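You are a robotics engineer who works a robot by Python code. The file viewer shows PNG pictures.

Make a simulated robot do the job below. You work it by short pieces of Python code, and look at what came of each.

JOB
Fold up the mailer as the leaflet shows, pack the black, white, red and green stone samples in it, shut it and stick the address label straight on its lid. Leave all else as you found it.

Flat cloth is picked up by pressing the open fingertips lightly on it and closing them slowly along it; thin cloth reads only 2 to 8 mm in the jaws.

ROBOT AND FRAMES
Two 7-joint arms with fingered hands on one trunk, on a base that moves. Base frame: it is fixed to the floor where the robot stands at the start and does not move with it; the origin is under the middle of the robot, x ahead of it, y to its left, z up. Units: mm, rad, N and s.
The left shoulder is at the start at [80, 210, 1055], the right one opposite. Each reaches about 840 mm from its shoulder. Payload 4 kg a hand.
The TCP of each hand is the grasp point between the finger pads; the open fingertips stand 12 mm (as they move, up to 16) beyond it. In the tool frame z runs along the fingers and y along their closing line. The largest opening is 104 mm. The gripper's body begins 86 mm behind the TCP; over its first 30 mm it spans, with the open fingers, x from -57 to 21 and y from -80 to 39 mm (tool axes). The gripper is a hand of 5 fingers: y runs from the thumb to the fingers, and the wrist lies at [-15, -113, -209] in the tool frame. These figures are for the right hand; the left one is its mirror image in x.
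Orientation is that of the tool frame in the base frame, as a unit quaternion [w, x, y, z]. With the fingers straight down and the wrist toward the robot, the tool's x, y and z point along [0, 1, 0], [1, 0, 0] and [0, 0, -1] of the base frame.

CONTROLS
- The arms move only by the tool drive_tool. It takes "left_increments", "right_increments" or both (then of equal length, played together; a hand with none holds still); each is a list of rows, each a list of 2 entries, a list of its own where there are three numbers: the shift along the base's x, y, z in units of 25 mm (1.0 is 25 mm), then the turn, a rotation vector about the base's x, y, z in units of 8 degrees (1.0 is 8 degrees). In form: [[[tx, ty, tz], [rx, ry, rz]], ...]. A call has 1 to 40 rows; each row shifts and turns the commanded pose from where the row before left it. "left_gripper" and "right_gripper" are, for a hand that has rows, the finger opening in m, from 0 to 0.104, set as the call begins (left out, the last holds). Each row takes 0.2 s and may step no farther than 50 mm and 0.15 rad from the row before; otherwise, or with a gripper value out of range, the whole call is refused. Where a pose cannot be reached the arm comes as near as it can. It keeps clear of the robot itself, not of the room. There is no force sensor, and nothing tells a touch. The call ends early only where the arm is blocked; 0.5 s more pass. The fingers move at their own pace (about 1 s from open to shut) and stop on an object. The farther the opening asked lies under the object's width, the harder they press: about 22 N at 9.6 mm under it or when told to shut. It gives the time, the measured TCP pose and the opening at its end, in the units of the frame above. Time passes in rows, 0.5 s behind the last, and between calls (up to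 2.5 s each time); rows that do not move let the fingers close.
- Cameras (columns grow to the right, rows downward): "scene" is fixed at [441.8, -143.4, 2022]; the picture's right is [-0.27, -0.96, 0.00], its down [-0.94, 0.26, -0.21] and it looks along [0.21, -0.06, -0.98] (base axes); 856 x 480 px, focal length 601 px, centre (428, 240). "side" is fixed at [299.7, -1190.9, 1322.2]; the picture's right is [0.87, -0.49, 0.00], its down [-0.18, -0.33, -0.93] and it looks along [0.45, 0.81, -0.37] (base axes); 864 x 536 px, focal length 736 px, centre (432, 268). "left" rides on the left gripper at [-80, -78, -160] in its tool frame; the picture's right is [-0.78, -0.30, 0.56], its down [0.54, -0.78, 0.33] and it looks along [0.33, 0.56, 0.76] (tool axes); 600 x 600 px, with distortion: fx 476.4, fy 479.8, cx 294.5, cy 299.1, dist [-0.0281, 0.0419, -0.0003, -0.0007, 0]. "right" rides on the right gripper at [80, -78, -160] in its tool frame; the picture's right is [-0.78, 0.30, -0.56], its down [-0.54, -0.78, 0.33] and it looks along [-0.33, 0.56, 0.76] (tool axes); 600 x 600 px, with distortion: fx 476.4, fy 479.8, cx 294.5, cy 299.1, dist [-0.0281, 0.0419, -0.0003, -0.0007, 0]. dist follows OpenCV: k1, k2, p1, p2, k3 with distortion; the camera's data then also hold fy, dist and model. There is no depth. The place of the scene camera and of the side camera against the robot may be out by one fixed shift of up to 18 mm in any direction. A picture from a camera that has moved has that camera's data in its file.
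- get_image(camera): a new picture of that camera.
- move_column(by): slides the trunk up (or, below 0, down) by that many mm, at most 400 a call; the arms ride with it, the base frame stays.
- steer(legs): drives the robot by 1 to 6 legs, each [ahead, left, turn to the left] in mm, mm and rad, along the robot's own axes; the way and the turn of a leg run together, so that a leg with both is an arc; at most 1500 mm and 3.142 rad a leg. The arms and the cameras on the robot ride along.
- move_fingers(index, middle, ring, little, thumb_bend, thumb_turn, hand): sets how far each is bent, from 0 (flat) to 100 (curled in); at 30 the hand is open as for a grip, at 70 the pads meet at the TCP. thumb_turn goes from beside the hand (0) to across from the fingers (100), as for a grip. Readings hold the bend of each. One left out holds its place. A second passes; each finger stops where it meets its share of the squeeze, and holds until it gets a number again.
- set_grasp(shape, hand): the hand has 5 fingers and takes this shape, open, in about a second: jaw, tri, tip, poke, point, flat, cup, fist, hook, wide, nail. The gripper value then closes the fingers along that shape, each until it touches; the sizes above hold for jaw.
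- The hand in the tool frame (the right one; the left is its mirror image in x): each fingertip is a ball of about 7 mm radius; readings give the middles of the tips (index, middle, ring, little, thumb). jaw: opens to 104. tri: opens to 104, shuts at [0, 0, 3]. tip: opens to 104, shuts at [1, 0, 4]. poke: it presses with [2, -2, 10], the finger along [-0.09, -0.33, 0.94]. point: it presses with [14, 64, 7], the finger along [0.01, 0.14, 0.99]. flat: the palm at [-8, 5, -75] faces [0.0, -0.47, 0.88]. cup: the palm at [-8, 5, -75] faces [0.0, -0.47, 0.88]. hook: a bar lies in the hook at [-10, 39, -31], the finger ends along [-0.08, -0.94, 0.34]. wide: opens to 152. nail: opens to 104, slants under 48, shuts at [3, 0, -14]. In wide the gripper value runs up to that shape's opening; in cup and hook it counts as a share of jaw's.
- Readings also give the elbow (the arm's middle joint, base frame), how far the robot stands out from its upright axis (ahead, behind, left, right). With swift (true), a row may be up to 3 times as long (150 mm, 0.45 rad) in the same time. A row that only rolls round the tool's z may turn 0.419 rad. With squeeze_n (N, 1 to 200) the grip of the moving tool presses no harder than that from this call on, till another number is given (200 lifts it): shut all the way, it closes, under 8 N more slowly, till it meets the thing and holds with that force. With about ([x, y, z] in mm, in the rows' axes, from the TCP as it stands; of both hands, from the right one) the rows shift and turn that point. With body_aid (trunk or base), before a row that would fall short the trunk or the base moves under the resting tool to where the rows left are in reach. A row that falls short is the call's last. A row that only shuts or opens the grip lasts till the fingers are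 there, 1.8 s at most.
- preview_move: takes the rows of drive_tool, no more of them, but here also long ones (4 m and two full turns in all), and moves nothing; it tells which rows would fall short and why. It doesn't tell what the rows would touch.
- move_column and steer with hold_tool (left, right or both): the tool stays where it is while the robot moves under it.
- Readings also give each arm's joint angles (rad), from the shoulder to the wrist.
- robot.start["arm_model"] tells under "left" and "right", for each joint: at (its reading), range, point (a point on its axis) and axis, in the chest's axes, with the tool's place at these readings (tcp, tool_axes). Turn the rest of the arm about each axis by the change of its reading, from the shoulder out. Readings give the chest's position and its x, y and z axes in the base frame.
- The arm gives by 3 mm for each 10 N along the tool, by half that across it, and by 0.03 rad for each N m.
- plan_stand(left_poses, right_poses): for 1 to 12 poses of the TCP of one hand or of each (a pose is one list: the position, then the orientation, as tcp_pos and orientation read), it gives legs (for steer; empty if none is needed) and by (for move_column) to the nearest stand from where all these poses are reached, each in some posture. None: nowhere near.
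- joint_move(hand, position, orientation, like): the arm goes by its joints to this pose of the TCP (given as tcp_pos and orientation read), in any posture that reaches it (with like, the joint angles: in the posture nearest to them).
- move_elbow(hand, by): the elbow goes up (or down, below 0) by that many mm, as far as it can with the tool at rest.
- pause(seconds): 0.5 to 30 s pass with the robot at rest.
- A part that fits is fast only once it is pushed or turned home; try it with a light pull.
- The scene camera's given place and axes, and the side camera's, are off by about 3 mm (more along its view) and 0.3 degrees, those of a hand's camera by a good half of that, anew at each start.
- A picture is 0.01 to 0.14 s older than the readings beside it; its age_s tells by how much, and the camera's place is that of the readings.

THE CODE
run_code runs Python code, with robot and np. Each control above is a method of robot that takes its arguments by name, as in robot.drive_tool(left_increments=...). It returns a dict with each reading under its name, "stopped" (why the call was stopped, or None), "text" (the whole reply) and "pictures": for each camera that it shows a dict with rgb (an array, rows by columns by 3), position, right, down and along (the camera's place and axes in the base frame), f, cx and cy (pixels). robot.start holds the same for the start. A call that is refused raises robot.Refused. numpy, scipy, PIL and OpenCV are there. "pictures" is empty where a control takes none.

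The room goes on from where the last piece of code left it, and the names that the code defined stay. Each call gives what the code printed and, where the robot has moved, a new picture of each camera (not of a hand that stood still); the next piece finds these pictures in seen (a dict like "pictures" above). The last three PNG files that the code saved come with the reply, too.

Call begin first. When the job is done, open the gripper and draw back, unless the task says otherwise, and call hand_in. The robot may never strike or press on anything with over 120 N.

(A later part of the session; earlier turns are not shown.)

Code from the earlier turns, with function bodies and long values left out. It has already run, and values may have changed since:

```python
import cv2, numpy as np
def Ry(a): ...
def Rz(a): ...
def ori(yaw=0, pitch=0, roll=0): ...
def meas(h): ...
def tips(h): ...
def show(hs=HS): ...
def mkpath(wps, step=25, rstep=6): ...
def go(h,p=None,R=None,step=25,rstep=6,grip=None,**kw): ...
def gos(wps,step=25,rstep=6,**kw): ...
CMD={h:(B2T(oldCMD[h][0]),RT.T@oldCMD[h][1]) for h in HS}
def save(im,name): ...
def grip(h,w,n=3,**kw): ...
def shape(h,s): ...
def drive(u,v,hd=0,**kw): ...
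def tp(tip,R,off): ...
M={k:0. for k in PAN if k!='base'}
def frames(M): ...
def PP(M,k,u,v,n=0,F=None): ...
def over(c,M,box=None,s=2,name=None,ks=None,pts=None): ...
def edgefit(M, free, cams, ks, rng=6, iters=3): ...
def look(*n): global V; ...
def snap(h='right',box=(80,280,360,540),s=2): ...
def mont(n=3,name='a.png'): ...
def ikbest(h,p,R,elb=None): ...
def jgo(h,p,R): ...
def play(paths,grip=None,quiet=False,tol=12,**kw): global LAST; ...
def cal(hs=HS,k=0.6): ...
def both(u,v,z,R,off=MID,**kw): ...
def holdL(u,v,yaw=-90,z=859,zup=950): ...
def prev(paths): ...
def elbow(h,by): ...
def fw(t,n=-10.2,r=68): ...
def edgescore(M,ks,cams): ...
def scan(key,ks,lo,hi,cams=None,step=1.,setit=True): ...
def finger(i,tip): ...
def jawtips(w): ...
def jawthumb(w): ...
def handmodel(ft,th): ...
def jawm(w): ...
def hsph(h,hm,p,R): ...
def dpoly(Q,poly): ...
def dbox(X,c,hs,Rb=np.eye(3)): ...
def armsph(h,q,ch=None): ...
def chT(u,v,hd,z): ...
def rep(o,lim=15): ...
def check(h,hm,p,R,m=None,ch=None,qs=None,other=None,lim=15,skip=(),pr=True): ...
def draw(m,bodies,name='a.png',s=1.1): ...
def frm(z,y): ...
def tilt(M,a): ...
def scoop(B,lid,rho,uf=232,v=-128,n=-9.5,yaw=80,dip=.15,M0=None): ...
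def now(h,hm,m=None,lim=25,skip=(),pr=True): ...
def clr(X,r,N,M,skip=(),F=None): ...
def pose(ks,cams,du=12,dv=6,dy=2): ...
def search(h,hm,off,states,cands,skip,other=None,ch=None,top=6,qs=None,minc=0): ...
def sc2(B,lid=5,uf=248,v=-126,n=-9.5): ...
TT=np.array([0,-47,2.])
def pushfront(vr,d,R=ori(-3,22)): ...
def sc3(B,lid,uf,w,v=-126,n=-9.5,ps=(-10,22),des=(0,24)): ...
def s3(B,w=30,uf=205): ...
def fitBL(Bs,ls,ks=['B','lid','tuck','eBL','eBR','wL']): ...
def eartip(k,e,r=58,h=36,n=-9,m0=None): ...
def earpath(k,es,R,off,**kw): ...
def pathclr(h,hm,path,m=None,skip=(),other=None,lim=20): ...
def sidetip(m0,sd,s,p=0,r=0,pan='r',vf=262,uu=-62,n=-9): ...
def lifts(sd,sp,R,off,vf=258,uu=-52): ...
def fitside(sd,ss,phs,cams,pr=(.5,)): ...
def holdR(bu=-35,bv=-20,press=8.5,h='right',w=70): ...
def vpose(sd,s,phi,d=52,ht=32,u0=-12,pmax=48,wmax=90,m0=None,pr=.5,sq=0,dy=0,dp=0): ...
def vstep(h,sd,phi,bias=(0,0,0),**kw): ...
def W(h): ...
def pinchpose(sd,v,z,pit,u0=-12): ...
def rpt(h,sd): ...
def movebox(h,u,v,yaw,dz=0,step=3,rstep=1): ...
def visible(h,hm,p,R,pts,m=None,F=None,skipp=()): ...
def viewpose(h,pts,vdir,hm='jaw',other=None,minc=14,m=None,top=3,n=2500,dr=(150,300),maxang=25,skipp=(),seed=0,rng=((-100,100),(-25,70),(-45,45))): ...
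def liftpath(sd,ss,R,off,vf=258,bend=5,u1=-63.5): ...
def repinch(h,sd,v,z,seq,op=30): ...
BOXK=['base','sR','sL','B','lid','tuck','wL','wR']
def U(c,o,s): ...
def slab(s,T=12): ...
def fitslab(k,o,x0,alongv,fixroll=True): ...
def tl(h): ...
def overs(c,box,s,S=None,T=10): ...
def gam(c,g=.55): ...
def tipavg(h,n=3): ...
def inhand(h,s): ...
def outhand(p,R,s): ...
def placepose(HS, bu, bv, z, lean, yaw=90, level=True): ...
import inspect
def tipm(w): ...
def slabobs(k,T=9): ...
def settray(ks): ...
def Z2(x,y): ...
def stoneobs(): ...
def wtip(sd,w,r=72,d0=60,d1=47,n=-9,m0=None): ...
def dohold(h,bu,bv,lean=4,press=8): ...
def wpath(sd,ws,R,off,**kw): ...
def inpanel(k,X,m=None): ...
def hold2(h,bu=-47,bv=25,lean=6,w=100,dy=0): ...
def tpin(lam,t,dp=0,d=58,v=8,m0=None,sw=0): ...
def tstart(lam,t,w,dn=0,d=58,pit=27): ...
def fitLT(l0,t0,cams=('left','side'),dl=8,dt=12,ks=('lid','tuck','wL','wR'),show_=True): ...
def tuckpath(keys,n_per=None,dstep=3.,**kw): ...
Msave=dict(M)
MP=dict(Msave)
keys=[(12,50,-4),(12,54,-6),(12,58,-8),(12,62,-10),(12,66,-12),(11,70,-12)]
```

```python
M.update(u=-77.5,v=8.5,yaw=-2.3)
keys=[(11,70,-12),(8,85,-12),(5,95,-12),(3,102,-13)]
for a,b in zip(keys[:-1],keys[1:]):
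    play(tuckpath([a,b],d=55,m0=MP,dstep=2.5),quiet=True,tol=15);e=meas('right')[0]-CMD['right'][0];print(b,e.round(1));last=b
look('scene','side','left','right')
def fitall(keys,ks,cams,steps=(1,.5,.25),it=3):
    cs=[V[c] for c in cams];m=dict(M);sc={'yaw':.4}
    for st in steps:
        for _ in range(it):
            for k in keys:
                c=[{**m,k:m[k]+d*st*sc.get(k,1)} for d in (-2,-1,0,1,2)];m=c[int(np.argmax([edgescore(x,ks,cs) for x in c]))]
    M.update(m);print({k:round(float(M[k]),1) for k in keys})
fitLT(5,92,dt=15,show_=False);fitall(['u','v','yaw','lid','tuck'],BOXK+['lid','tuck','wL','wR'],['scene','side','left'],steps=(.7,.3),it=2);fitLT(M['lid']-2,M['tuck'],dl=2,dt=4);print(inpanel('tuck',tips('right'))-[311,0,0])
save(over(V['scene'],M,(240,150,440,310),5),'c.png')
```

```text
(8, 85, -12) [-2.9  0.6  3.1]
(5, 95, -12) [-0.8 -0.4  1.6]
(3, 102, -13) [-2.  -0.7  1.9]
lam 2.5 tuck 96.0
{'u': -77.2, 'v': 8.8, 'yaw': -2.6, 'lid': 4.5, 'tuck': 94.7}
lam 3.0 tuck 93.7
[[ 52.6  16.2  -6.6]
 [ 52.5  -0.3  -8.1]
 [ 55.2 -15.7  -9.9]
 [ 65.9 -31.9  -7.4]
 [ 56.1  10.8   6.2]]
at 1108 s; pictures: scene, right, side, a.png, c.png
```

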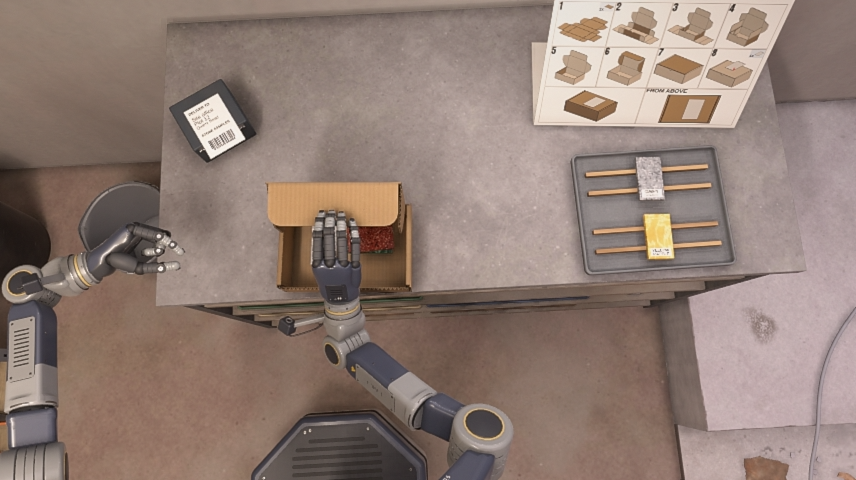

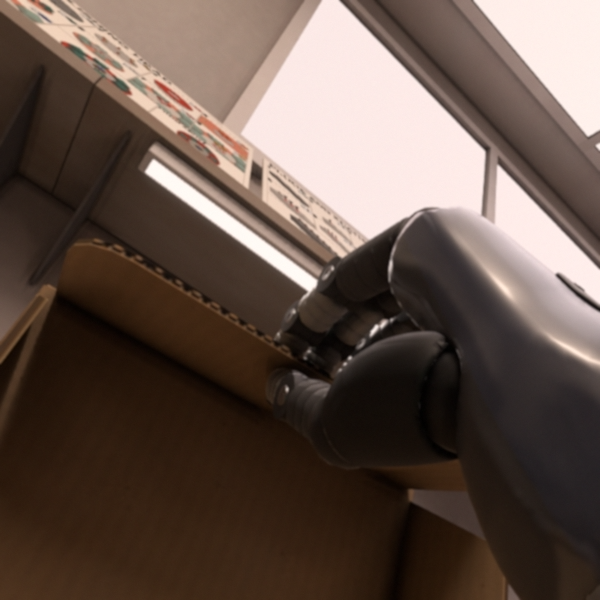

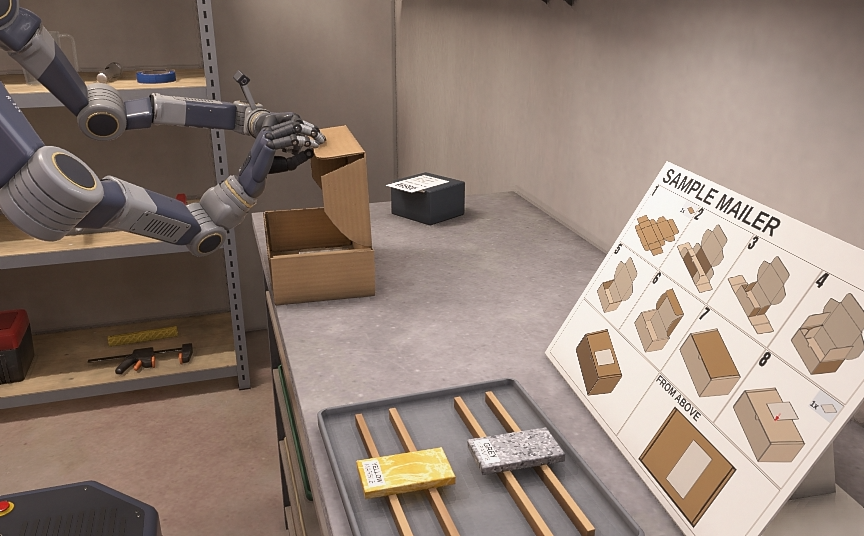

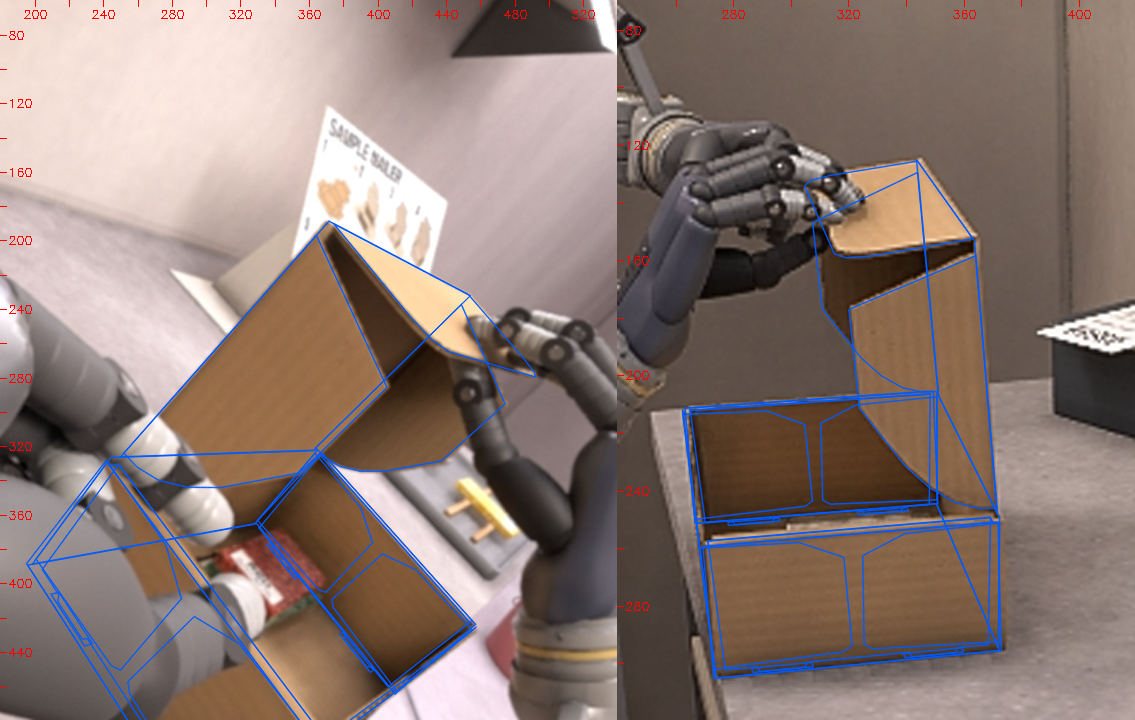

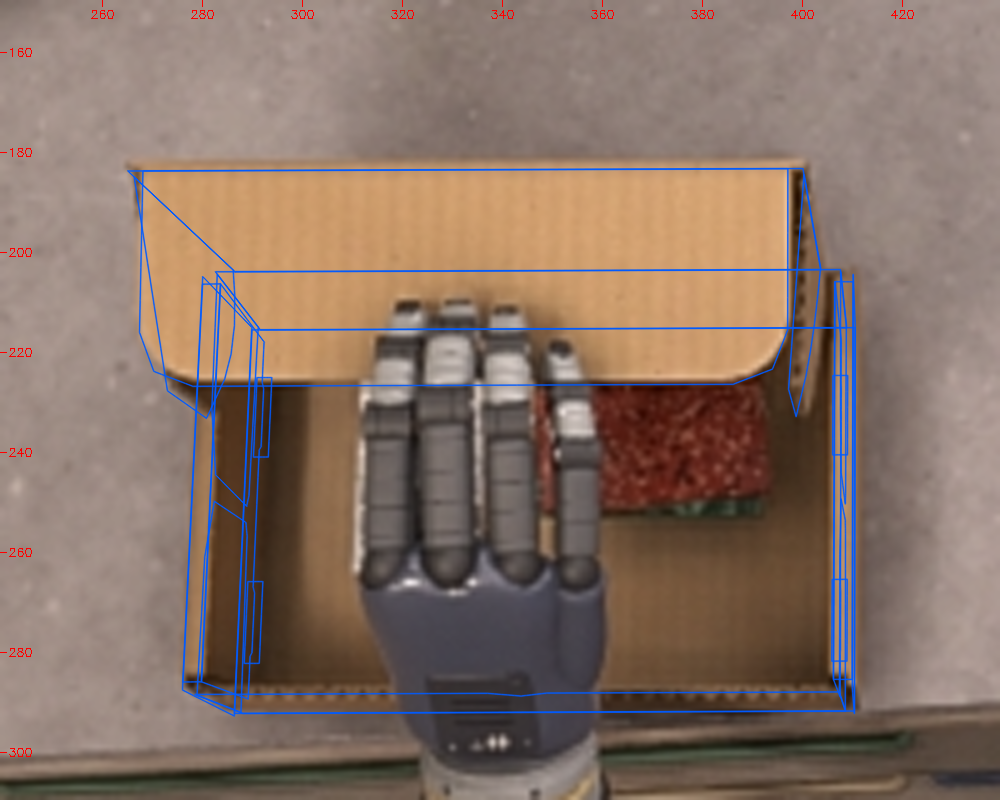

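```python
play(tuckpath([(3,102,-13),(1,110,-16)],d=55,m0=MP,dstep=2),quiet=True,tol=15)
look('scene','side','left');fitLT(1,103,dl=4,dt=8,show_=False)
play(tuckpath([(1,110,-16),(3,95,-12),(5,70,-8)],d=55,m0=MP,dstep=3),tol=15)
look('scene','side','left');fitLT(5,66,dl=6,dt=12,show_=False)
grip('right',40,n=5,squeeze_n=200)
p,R=CMD['right'];go('right',p-R[:,2]*45+[0,0,8],R,step=10)
look('scene','side','left');fitLT(5,66,dl=8,dt=18)
```

```text
lam 0.5 tuck 102.0
right p [ -62.4   17.2 1099.4] ypr [-0.7 66.9  0.1] err [-0.2 -2.2  0.6] dR 0.3 w 9.0 q [0.82, 0.81, -1.79, 1.66, -1.13, -1.04, 1.84]
lam 4.0 tuck 65.0
right p [-105.7   19.6 1123. ] ypr [-0.7 66.9  0.1] err [-2.1 -0.1 -1.4] dR 0.3 w 37.9 q [0.93, 0.8, -1.88, 1.86, -1.1, -1.1, 1.72]
lam 4.0 tuck 64.0
at 1117 s; pictures: scene, right, side, a.png
```

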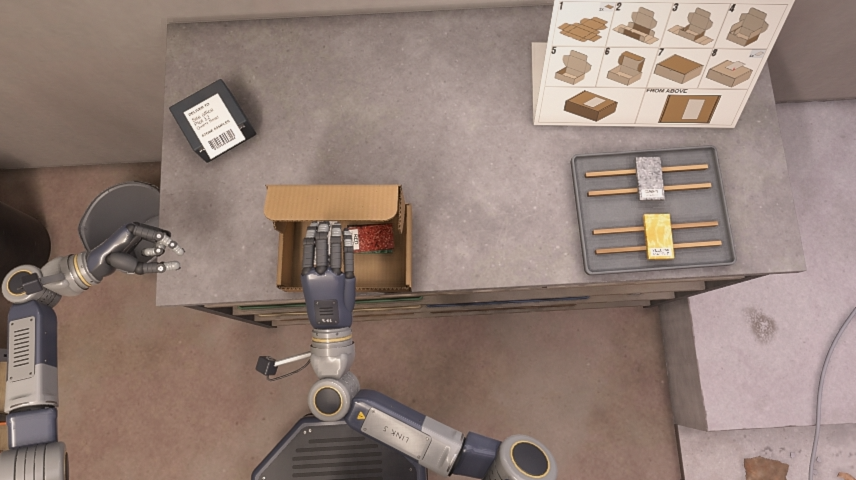

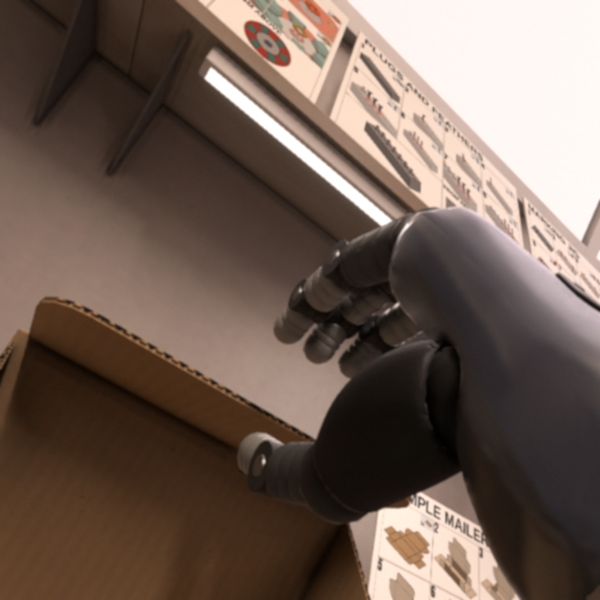

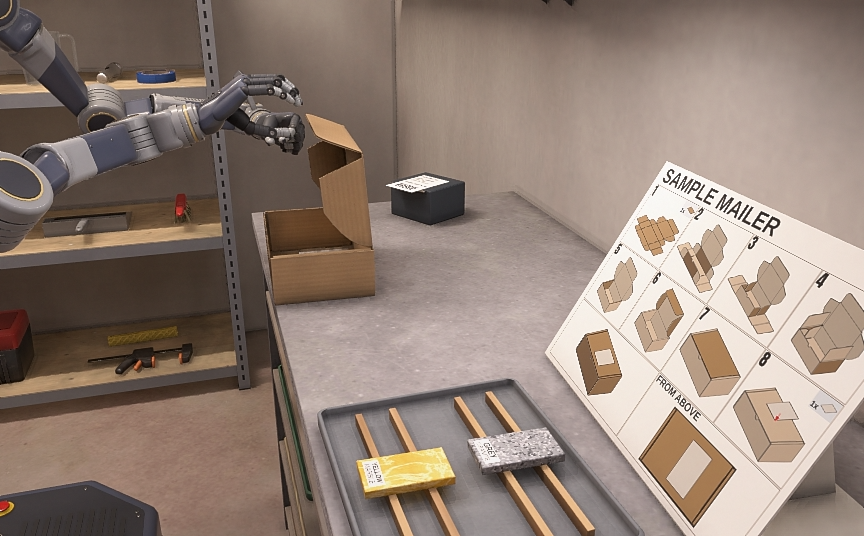

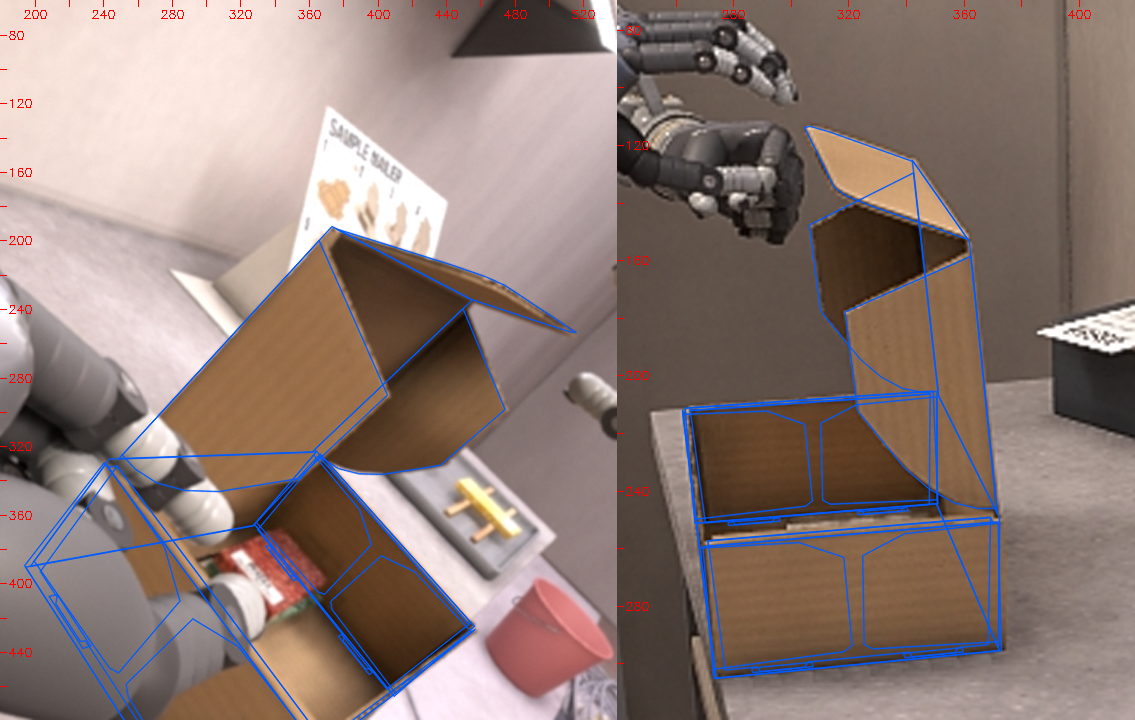

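```python
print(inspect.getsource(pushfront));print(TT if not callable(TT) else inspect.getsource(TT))
stoneobs()
def push2(u,yaw,z=885,lean=50,v=8):
    R=Rz(yaw)@Ry(-lean)@ori(90,0,0);c=np.array([u,v,z])+Rz(yaw)@[-80-1-8,0,0]
    return tp(c,R,[0,0,3]),R
for lean in (35,50):
    check('right',tipm(100),*push2(-77.2-10,-2,lean=lean),ch=chT(-640,0,0,1294),lim=30)
    check('right',tipm(100),*push2(-77.2-10,-2,lean=lean),lim=30)
```

```text
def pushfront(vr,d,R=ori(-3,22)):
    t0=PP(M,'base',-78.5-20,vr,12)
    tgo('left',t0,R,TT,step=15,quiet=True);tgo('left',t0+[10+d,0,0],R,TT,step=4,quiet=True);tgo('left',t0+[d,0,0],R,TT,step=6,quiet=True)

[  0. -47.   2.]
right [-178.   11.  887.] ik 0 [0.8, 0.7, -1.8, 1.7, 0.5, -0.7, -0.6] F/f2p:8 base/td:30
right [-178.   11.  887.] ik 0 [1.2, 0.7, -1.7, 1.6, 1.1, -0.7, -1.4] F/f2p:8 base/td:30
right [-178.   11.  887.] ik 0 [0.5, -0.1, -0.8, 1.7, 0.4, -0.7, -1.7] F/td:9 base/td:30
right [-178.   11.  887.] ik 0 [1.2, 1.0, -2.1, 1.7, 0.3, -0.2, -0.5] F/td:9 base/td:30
at 1117 s; pictures: none, as the robot has not moved
```

```python
p,R=CMD['right'];go('right',[-150,0,1130],ori(0,35,0),quiet=True);shape('right','tip')
pa,Ra=push2(-77.2-22,-2,lean=45)
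wps=[{'right':([-190,0,1080],Rz(45)@Ry(-20)@ori(0,20,0))},{'right':(pa+[-15,0,110],Ra)},{'right':(pa,Ra)}]
pth=mkpath(wps);prev(pth);c_=pathclr('right',tipm(100),pth['right'],lim=30)
```

```text
every row is in reach
right fingertips at the last pose, as now bent (base frame): [[610.0, 37.0, 886.0], [570.0, -17.0, 924.0], [573.0, -21.0, 943.0], [576.0, -24.0, 954.0], [580.0, -76.0, 886.0]]
right 24 rows: F/td@23:21
at 1119 s; pictures: scene, right, side
```

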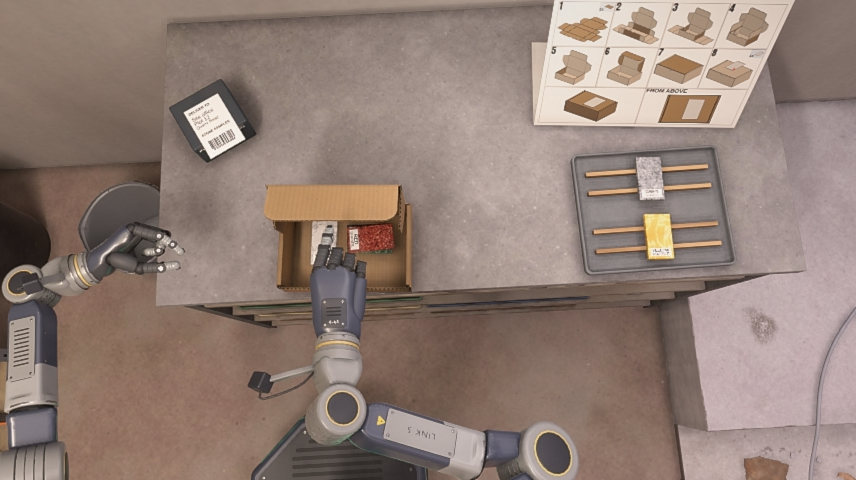

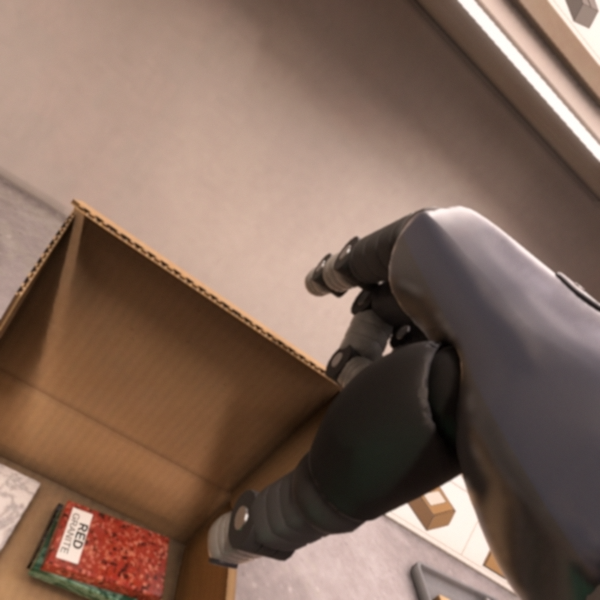

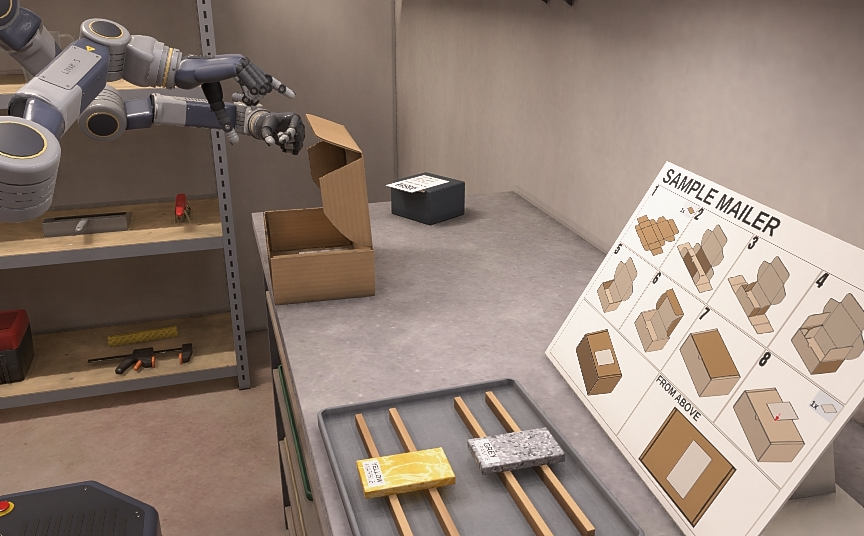

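```python
play(pth,quiet=True);cal('right')
gos([{'right':push2(-77.2,-2,lean=45)},{'right':push2(-32,0,lean=45)}],step=5,rstep=1)
p,R=CMD['right'];go('right',p+[-25,0,0],step=8,quiet=True);go('right',p+[-50,0,130],quiet=True)
look('scene','side','left','right');M.update(u=-32,yaw=0);pose(BOXK,['scene','side','left'],du=6,dv=6,dy=2);fitLT(4,64,dl=6,dt=10)
fitall(['u','v','yaw','lid','tuck','wL','wR'],BOXK+['lid','tuck','wL','wR'],['scene','side','left'],steps=(.5,.25),it=2);stoneobs()
save(over(V['scene'],M,(240,130,440,300),5),'c.png')
```

```text
right p [-124.3    6.1  889.9] ypr [ 89.7   0.1 -45.1] err [-1.2 -1.9  2.8] dR 0.2 w 89.6 q [0.87, 1.25, -2.17, 1.49, -0.26, -0.02, 0.48]
pose {'u': -35.8, 'v': 6.6, 'yaw': 0.3}
lam 4.5 tuck 63.0
{'u': -35.2, 'v': 7.6, 'yaw': 0.4, 'lid': 6.5, 'tuck': 63.2, 'wL': 99.5, 'wR': 93.5}
at 1132 s; pictures: scene, right, side, a.png, c.png
```

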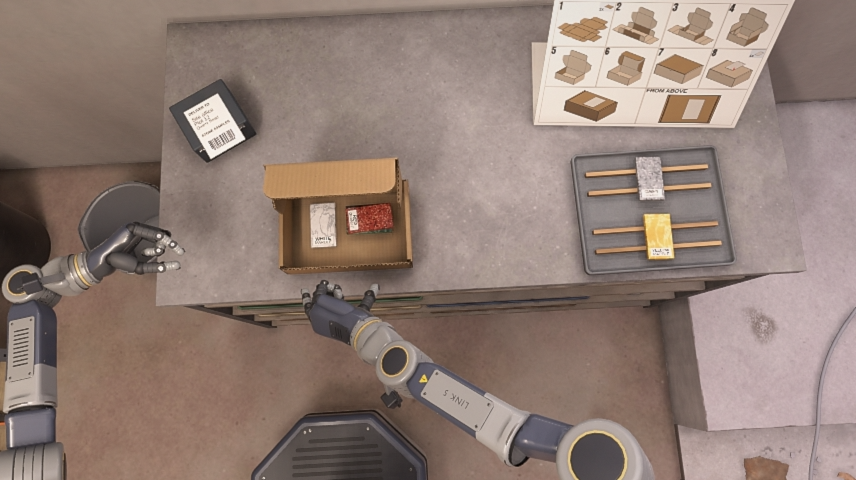

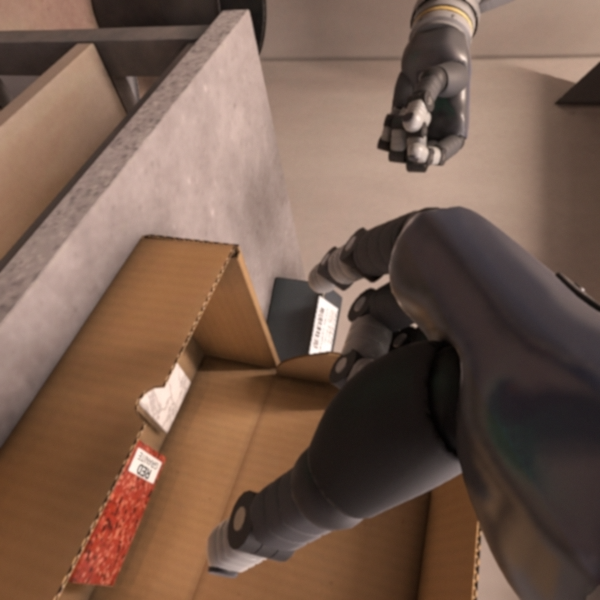

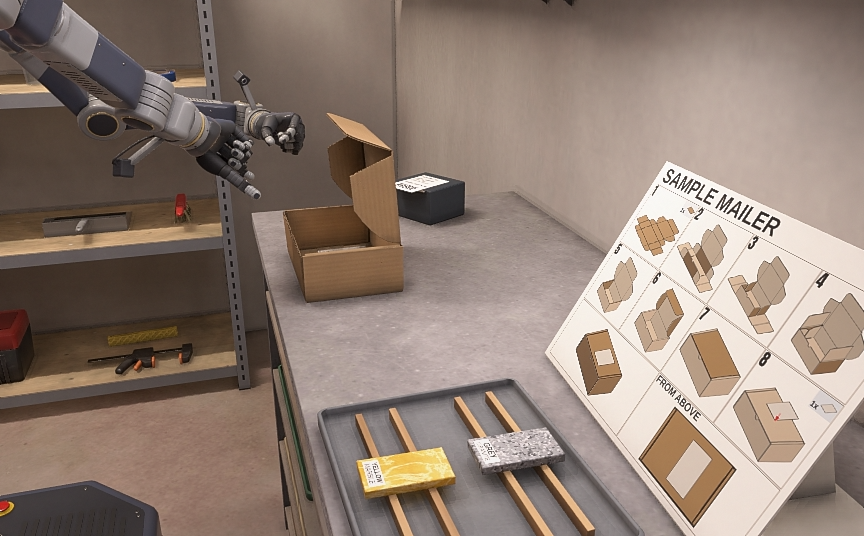

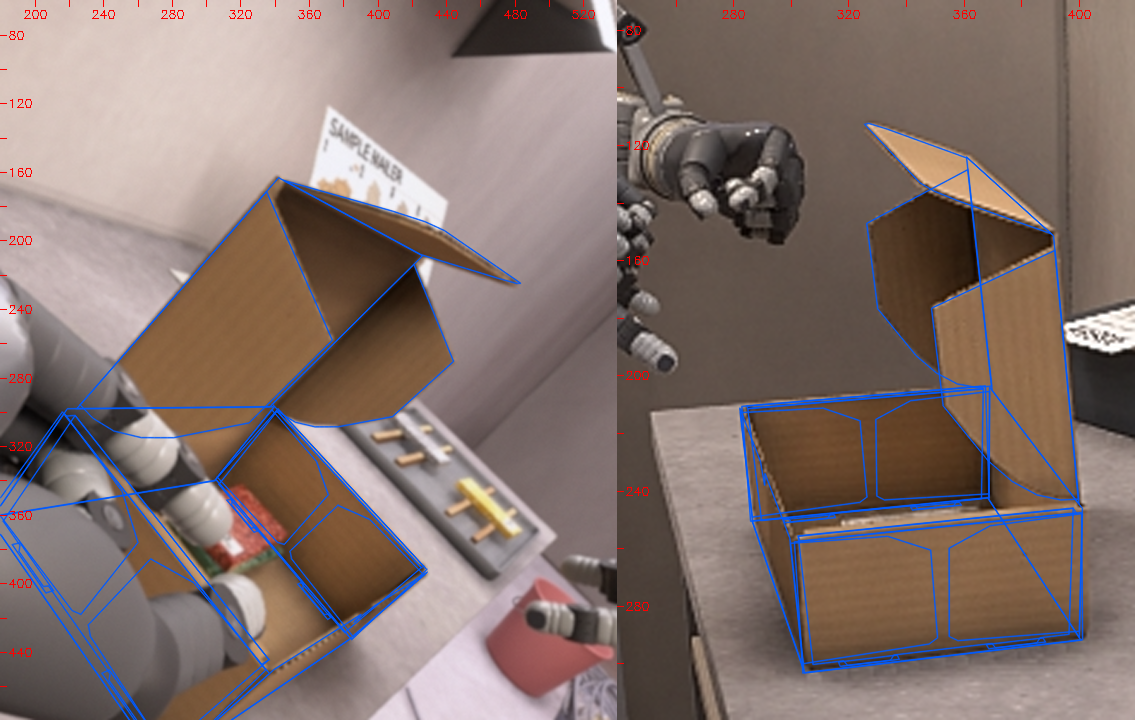

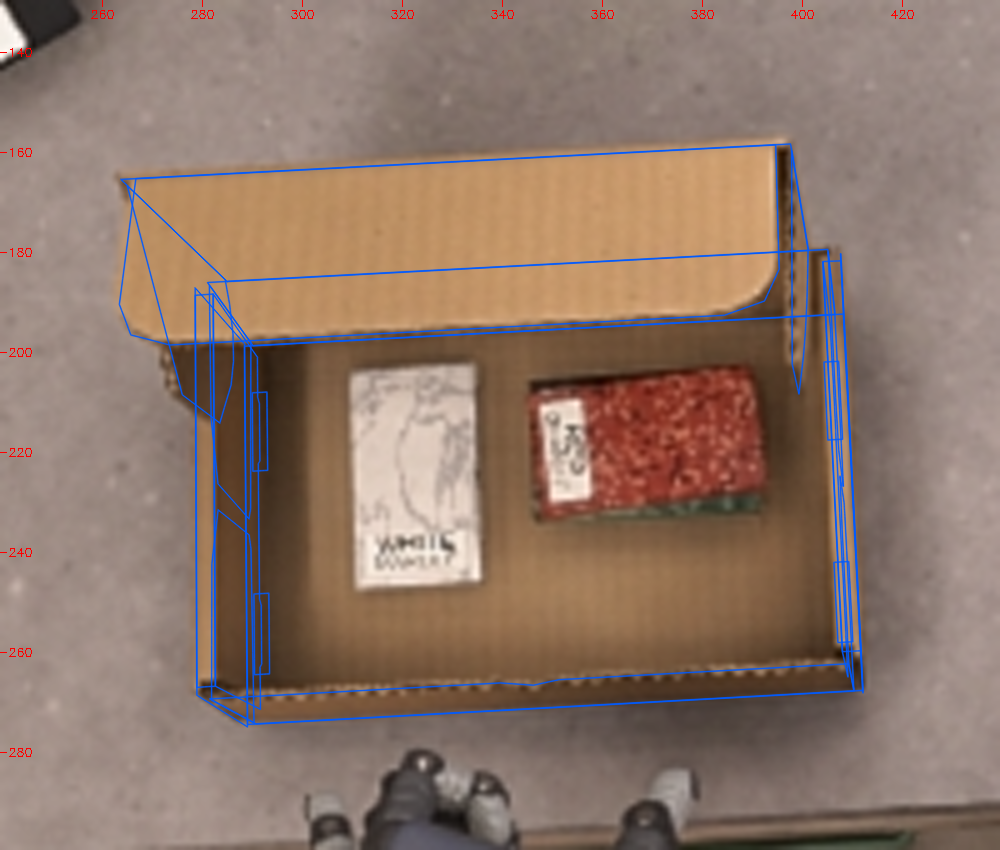

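```python
M['wL']=97
def thumbpose(lam,t,b,pit,w=96,dn=0,m0=None,v=0):
    m={**(m0 or M),'lid':lam+2,'tuck':t};R=frames(m)['base'][0]@ori(0,pit,0)
    return m,tp(PP(m,'tuck',311+b,v+5,-9.5-dn),R,[0,-8-w/2,2.5]),R
def veepose(lam,t,a=40,b=44,m0=None,v=0):
    m={**(m0 or M),'lid':lam+2,'tuck':t};Rb=frames(m)['base'][0]
    T=PP(m,'tuck',311+b,v+5,-9.5);Fp=PP(m,'lid',311-a,v+5,-8.5);y=(Fp-T)@Rb;pit=np.degrees(np.arctan2(y[2],y[0]));w=np.linalg.norm(y)-15
    R=Rb@ori(0,pit,0);return m,tp(T,R,[0,-8-w/2,2.5]),R,w,pit
CH=chT(-610,110,0,1294);q=None
for k in [(4,63,50,0),(15,70,50,0),(30,76,48,2),(48,80,46,2)]:
    m,p,R=thumbpose(*k);_,q=check('right',jawm(96),p,R,m=m,ch=CH,qs=q,lim=25,skip=(('tuck','td'),))
for k in [(48,80,40,46),(51,92,40,44),(54,105,40,42),(62,105,40,42),(68,103,40,42)]:
    m,p,R,w,pit=veepose(*k);print(k,'w %.0f pit %.0f'%(w,pit),'tip',((PP(m,'tuck',383,0,-1.5)-PP(m,'F',-157,0,1.5))@frames(m)['base'][0]).round(1),end=' ');_,q=check('right',jawm(w),p,R,m=m,ch=CH,qs=q,lim=25,skip=(('tuck','td'),('lid','f0d'),('lid','f1d')))
```

```text
right [  49.   13. 1114.] ik 0 [0.2, 1.3, -0.9, 1.2, 0.6, -1.5, 0.6] tuck/tm:20
right [  13.   13. 1095.] ik 0 [0.3, 1.2, -1.0, 1.3, 0.6, -1.5, 0.7] tuck/tm:19
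right [ -24.   13. 1064.] ik 0 [0.4, 1.0, -1.0, 1.5, 0.5, -1.5, 0.7] tuck/tm:16
right [ -55.   12. 1017.] ik 0 [0.5, 0.9, -1.1, 1.7, 0.4, -1.5, 0.8] tuck/tm:11 lid/tm:23
(48, 80, 40, 46) w 63 pit 0 tip [-11.1  -0.   59.8] right [ -71.   12. 1015.] ik 0 [0.5, 0.9, -1.1, 1.7, 0.4, -1.5, 0.8] lid/f2d:2 tuck/tm:12
(51, 92, 40, 44) w 56 pit 9 tip [-3.2 -0.  40.3] right [ -72.   12. 1005.] ik 0 [0.6, 0.8, -1.3, 1.8, 0.2, -1.4, 0.8] lid/f2d:2 tuck/tm:11
(54, 105, 40, 42) w 49 pit 17 tip [ 9.2 -0.  23.8] right [-72.  12. 997.] ik 0 [0.7, 0.6, -1.4, 1.8, -0.0, -1.3, 0.9] lid/f2d:2 tuck/tm:10
(62, 105, 40, 42) w 49 pit 25 tip [ 7.3 -0.   2.4] right [-80.  12. 980.] ik 0 [0.9, 0.5, -1.6, 1.9, -0.3, -1.1, 1.0] lid/f2d:2 tuck/tm:10
(68, 103, 40, 42) w 50 pit 30 tip [  5.4  -0.  -13.2] right [-86.  12. 967.] ik 0 [1.0, 0.5, -1.8, 1.8, -0.5, -1.0, 1.1] lid/f2d:2 F/td:10 tuck/tm:10
at 1132 s; pictures: none, as the robot has not moved
```

```python
go('right',[-200,-20,1120],ori(30,15,0),quiet=True);shape('right','jaw')
m,pa,Ra=thumbpose(4,63,50,0,dn=10)
go('right',[-150,0,1190],ori(10,10,0),quiet=True,grip=96)
drive(-615,115)
VL=(np.array([-105,275,985.]),ori(-60,42,-75));check('left','tip',*VL,lim=60);go('left',*VL,quiet=True)
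wps=[{'right':(pa+[0,0,75],Ra)},{'right':(pa,Ra)}];pth=mkpath(wps,step=18);c_=pathclr('right',jawm(96),pth['right'],lim=30);assert c_>5
gos(wps[:1],quiet=True);cal('right');go('right',pa,Ra,step=12);cal('right')
look('scene','side','left','right');print(inpanel('tuck',tips('right'))[4]-[311,0,0],tl('right')[4])
save(over(V['left'],M,None,1.4),'a.png')
```

```text
base (array([-616.6,  114.4]), np.float64(-0.12318415433886316))
left [-105.  275.  985.] ik 0 [0.7, 0.5, -0.5, 0.9, 1.8, -1.5, -0.4] 
right 14 rows: tuck/td@13:12
right p [  52.2   11.7 1123.2] ypr [ 0.4  0.2 -0.1] err [-0.6 -1.5 -0.4] dR 0.2 w 95.4 q [0.39, 1.64, -1.53, 1.15, 1.15, -1.18, 0.84]
[ 49.2   3.8 -20.2] [  0.3 -56.2   2.2]
at 1147 s; pictures: scene, right, left, side, a.png
```

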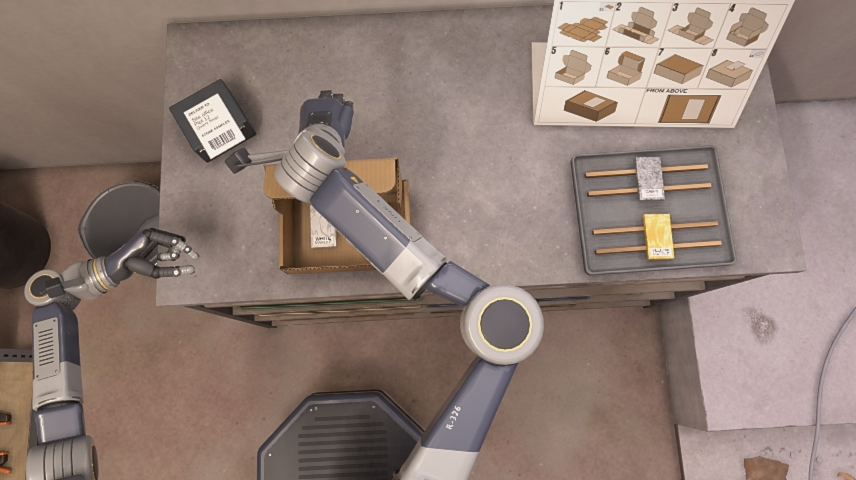

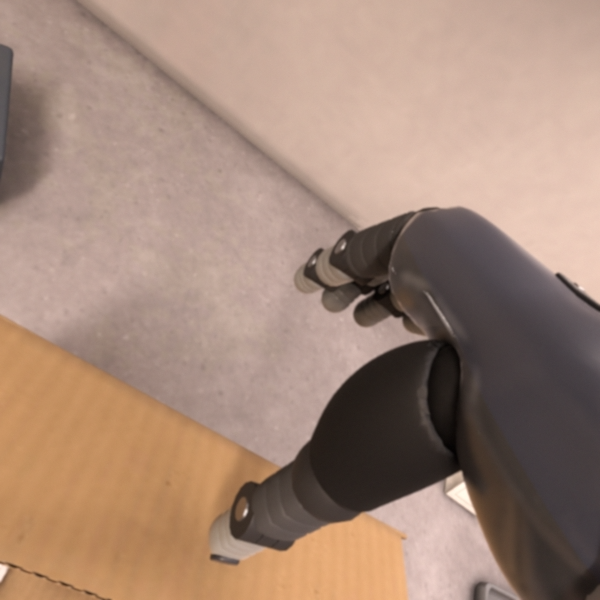

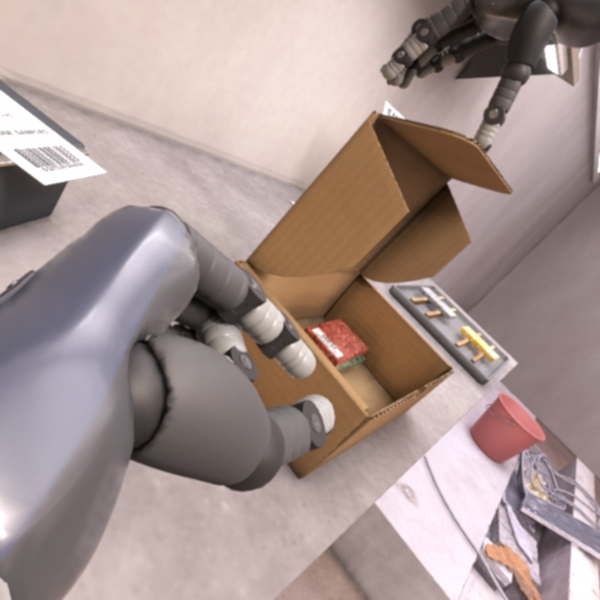

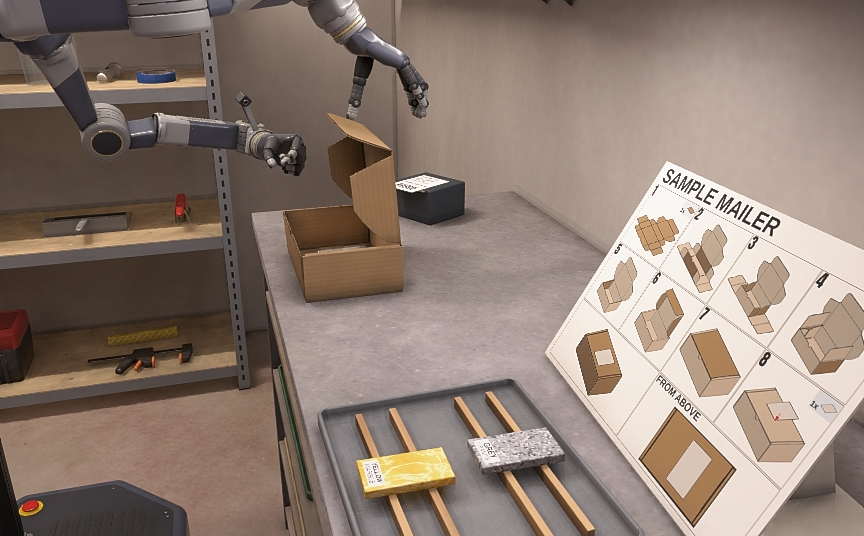

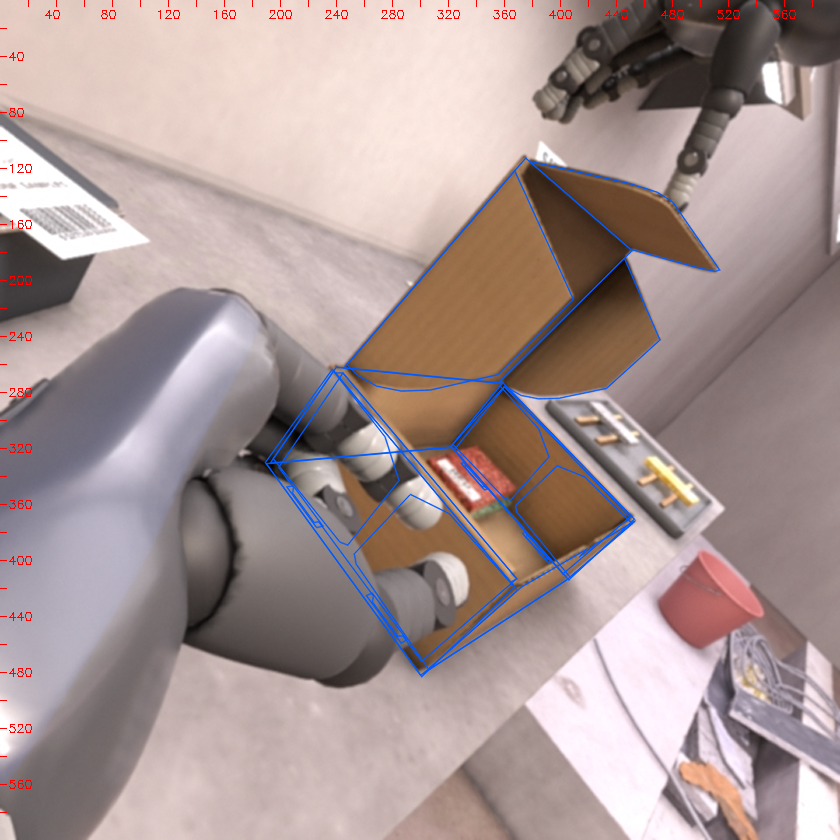

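```python
MP=dict(M)
def lerpkeys(keys,dstep=2.5):
    out=[]
    for a,b in zip(keys[:-1],keys[1:]):
        a=np.array(a,float);b=np.array(b,float);n=int(np.ceil(max(abs(b-a)[0]*1.4,abs(b-a)[1])/dstep));n=max(n,1)
        out+=[a+(b-a)*s for s in np.linspace(0,1,n+1)[1:]]
    return out
go('right',*thumbpose(4,63,50,0,m0=MP)[1:],step=4,quiet=True)
play({'right':[thumbpose(*k,m0=MP)[1:] for k in lerpkeys([(4,63,50,0),(8,70,50,0),(15,74,50,0),(30,79,48,2)])]})
look('scene','side','left','right');fitLT(28,76,dl=12,dt=14,show_=False);print(inpanel('tuck',tips('right'))[4]-[311,0,0])
def shw(): save(np.hstack([over(V['left'],M,(180,100,540,520),720/420)[:720],over(V['side'],M,(250,110,430,320),720/210)[:720]]),'a.png')
shw();save(over(V['right'],M,None,1.2),'b.png')
```

```text
right p [ -23.4   11.5 1062.9] ypr [0.5 1.8 0.2] err [ 0.2 -1.2  1.8] dR 0.3 w 95.4 q [0.55, 1.58, -1.65, 1.55, 0.97, -1.15, 1.15]
lam 28.5 tuck 76.0
[51.9  4.1 -6.9]
at 1152 s; pictures: scene, right, side, a.png, b.png
```

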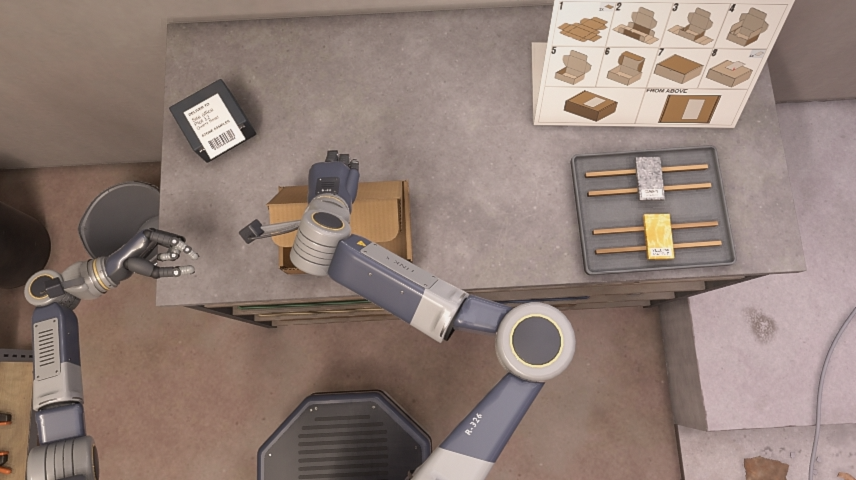

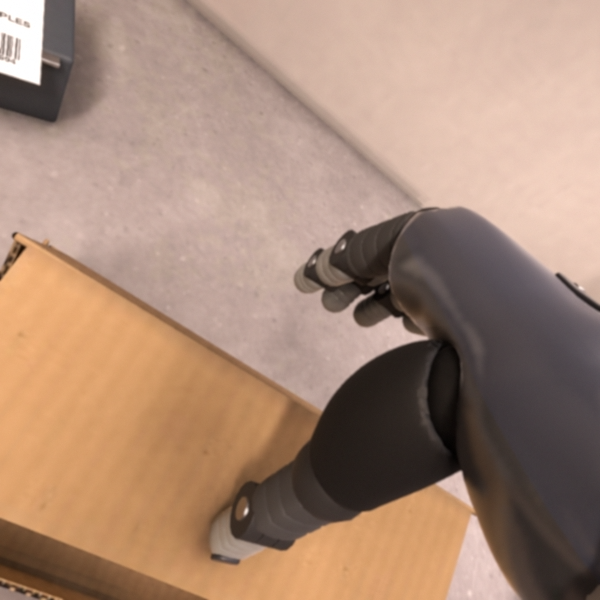

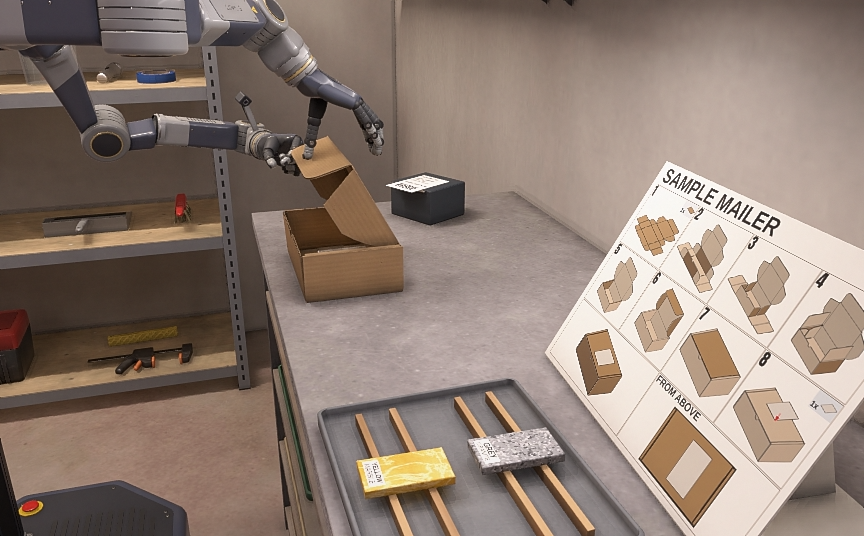

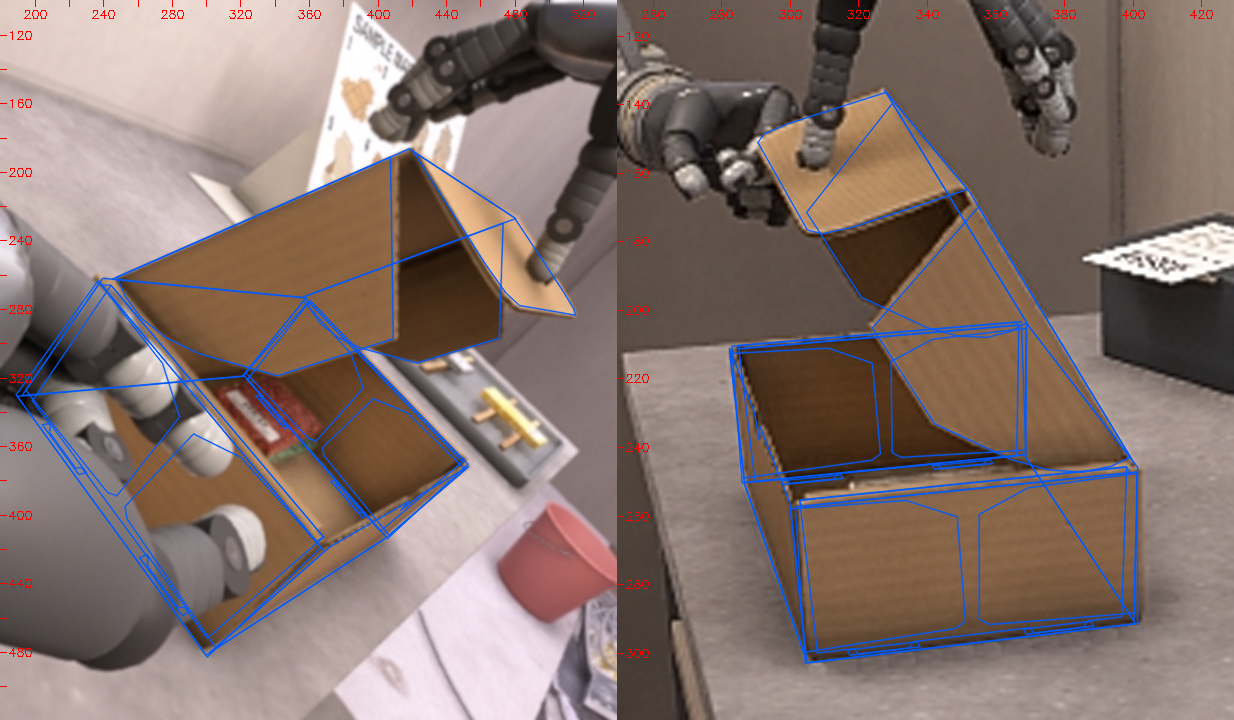

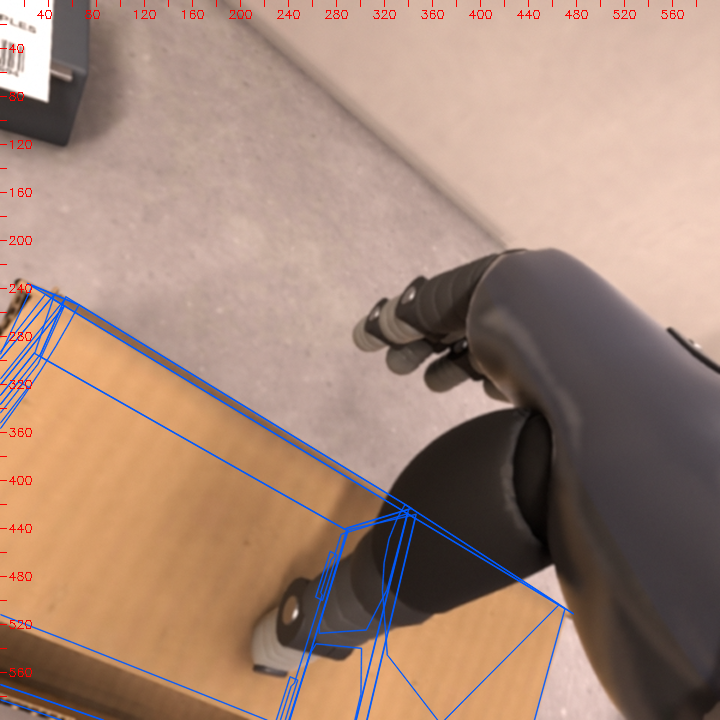

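```python
play({'right':[thumbpose(*k,m0=MP)[1:] for k in lerpkeys([(30,79,48,2),(48,83,46,3)])]},quiet=True)
look('scene','side','left');fitLT(46,80,dl=8,dt=10,show_=False);th=inpanel('tuck',tips('right'))[4]-[311,0,0];print(th)
# close the opening while the thumb stays put
for w in (86,76,67):
    go('right',*thumbpose(48,83,46,3,w=w,m0=MP)[1:],step=1.7,grip=w,quiet=True)
look('scene','side','left','right');fitLT(46,80,dl=8,dt=10,show_=False);shw()
print(inpanel('tuck',tips('right'))[4]-[311,0,0]);print(inpanel('lid',tips('right'))[:4]-[311,0,0]);show(['right'])
```

```text
lam 44.5 tuck 82.0
[53.1  3.3 -6. ]
lam 45.5 tuck 84.0
[49.9  2.8 -5.4]
[[-40.8   9.4  -5.1]
 [-42.1  -8.3  -6.7]
 [-35.  -25.3  -6.1]
 [-27.8 -40.3 -14.7]]
right p [ -68.3   10.2 1015.5] ypr [0.6 2.7 0. ] err [-0.1 -2.1  0.8] dR 0.4 w 60.8 q [0.61, 1.48, -1.76, 1.72, 0.77, -1.15, 1.33]
at 1158 s; pictures: scene, right, side, a.png
```

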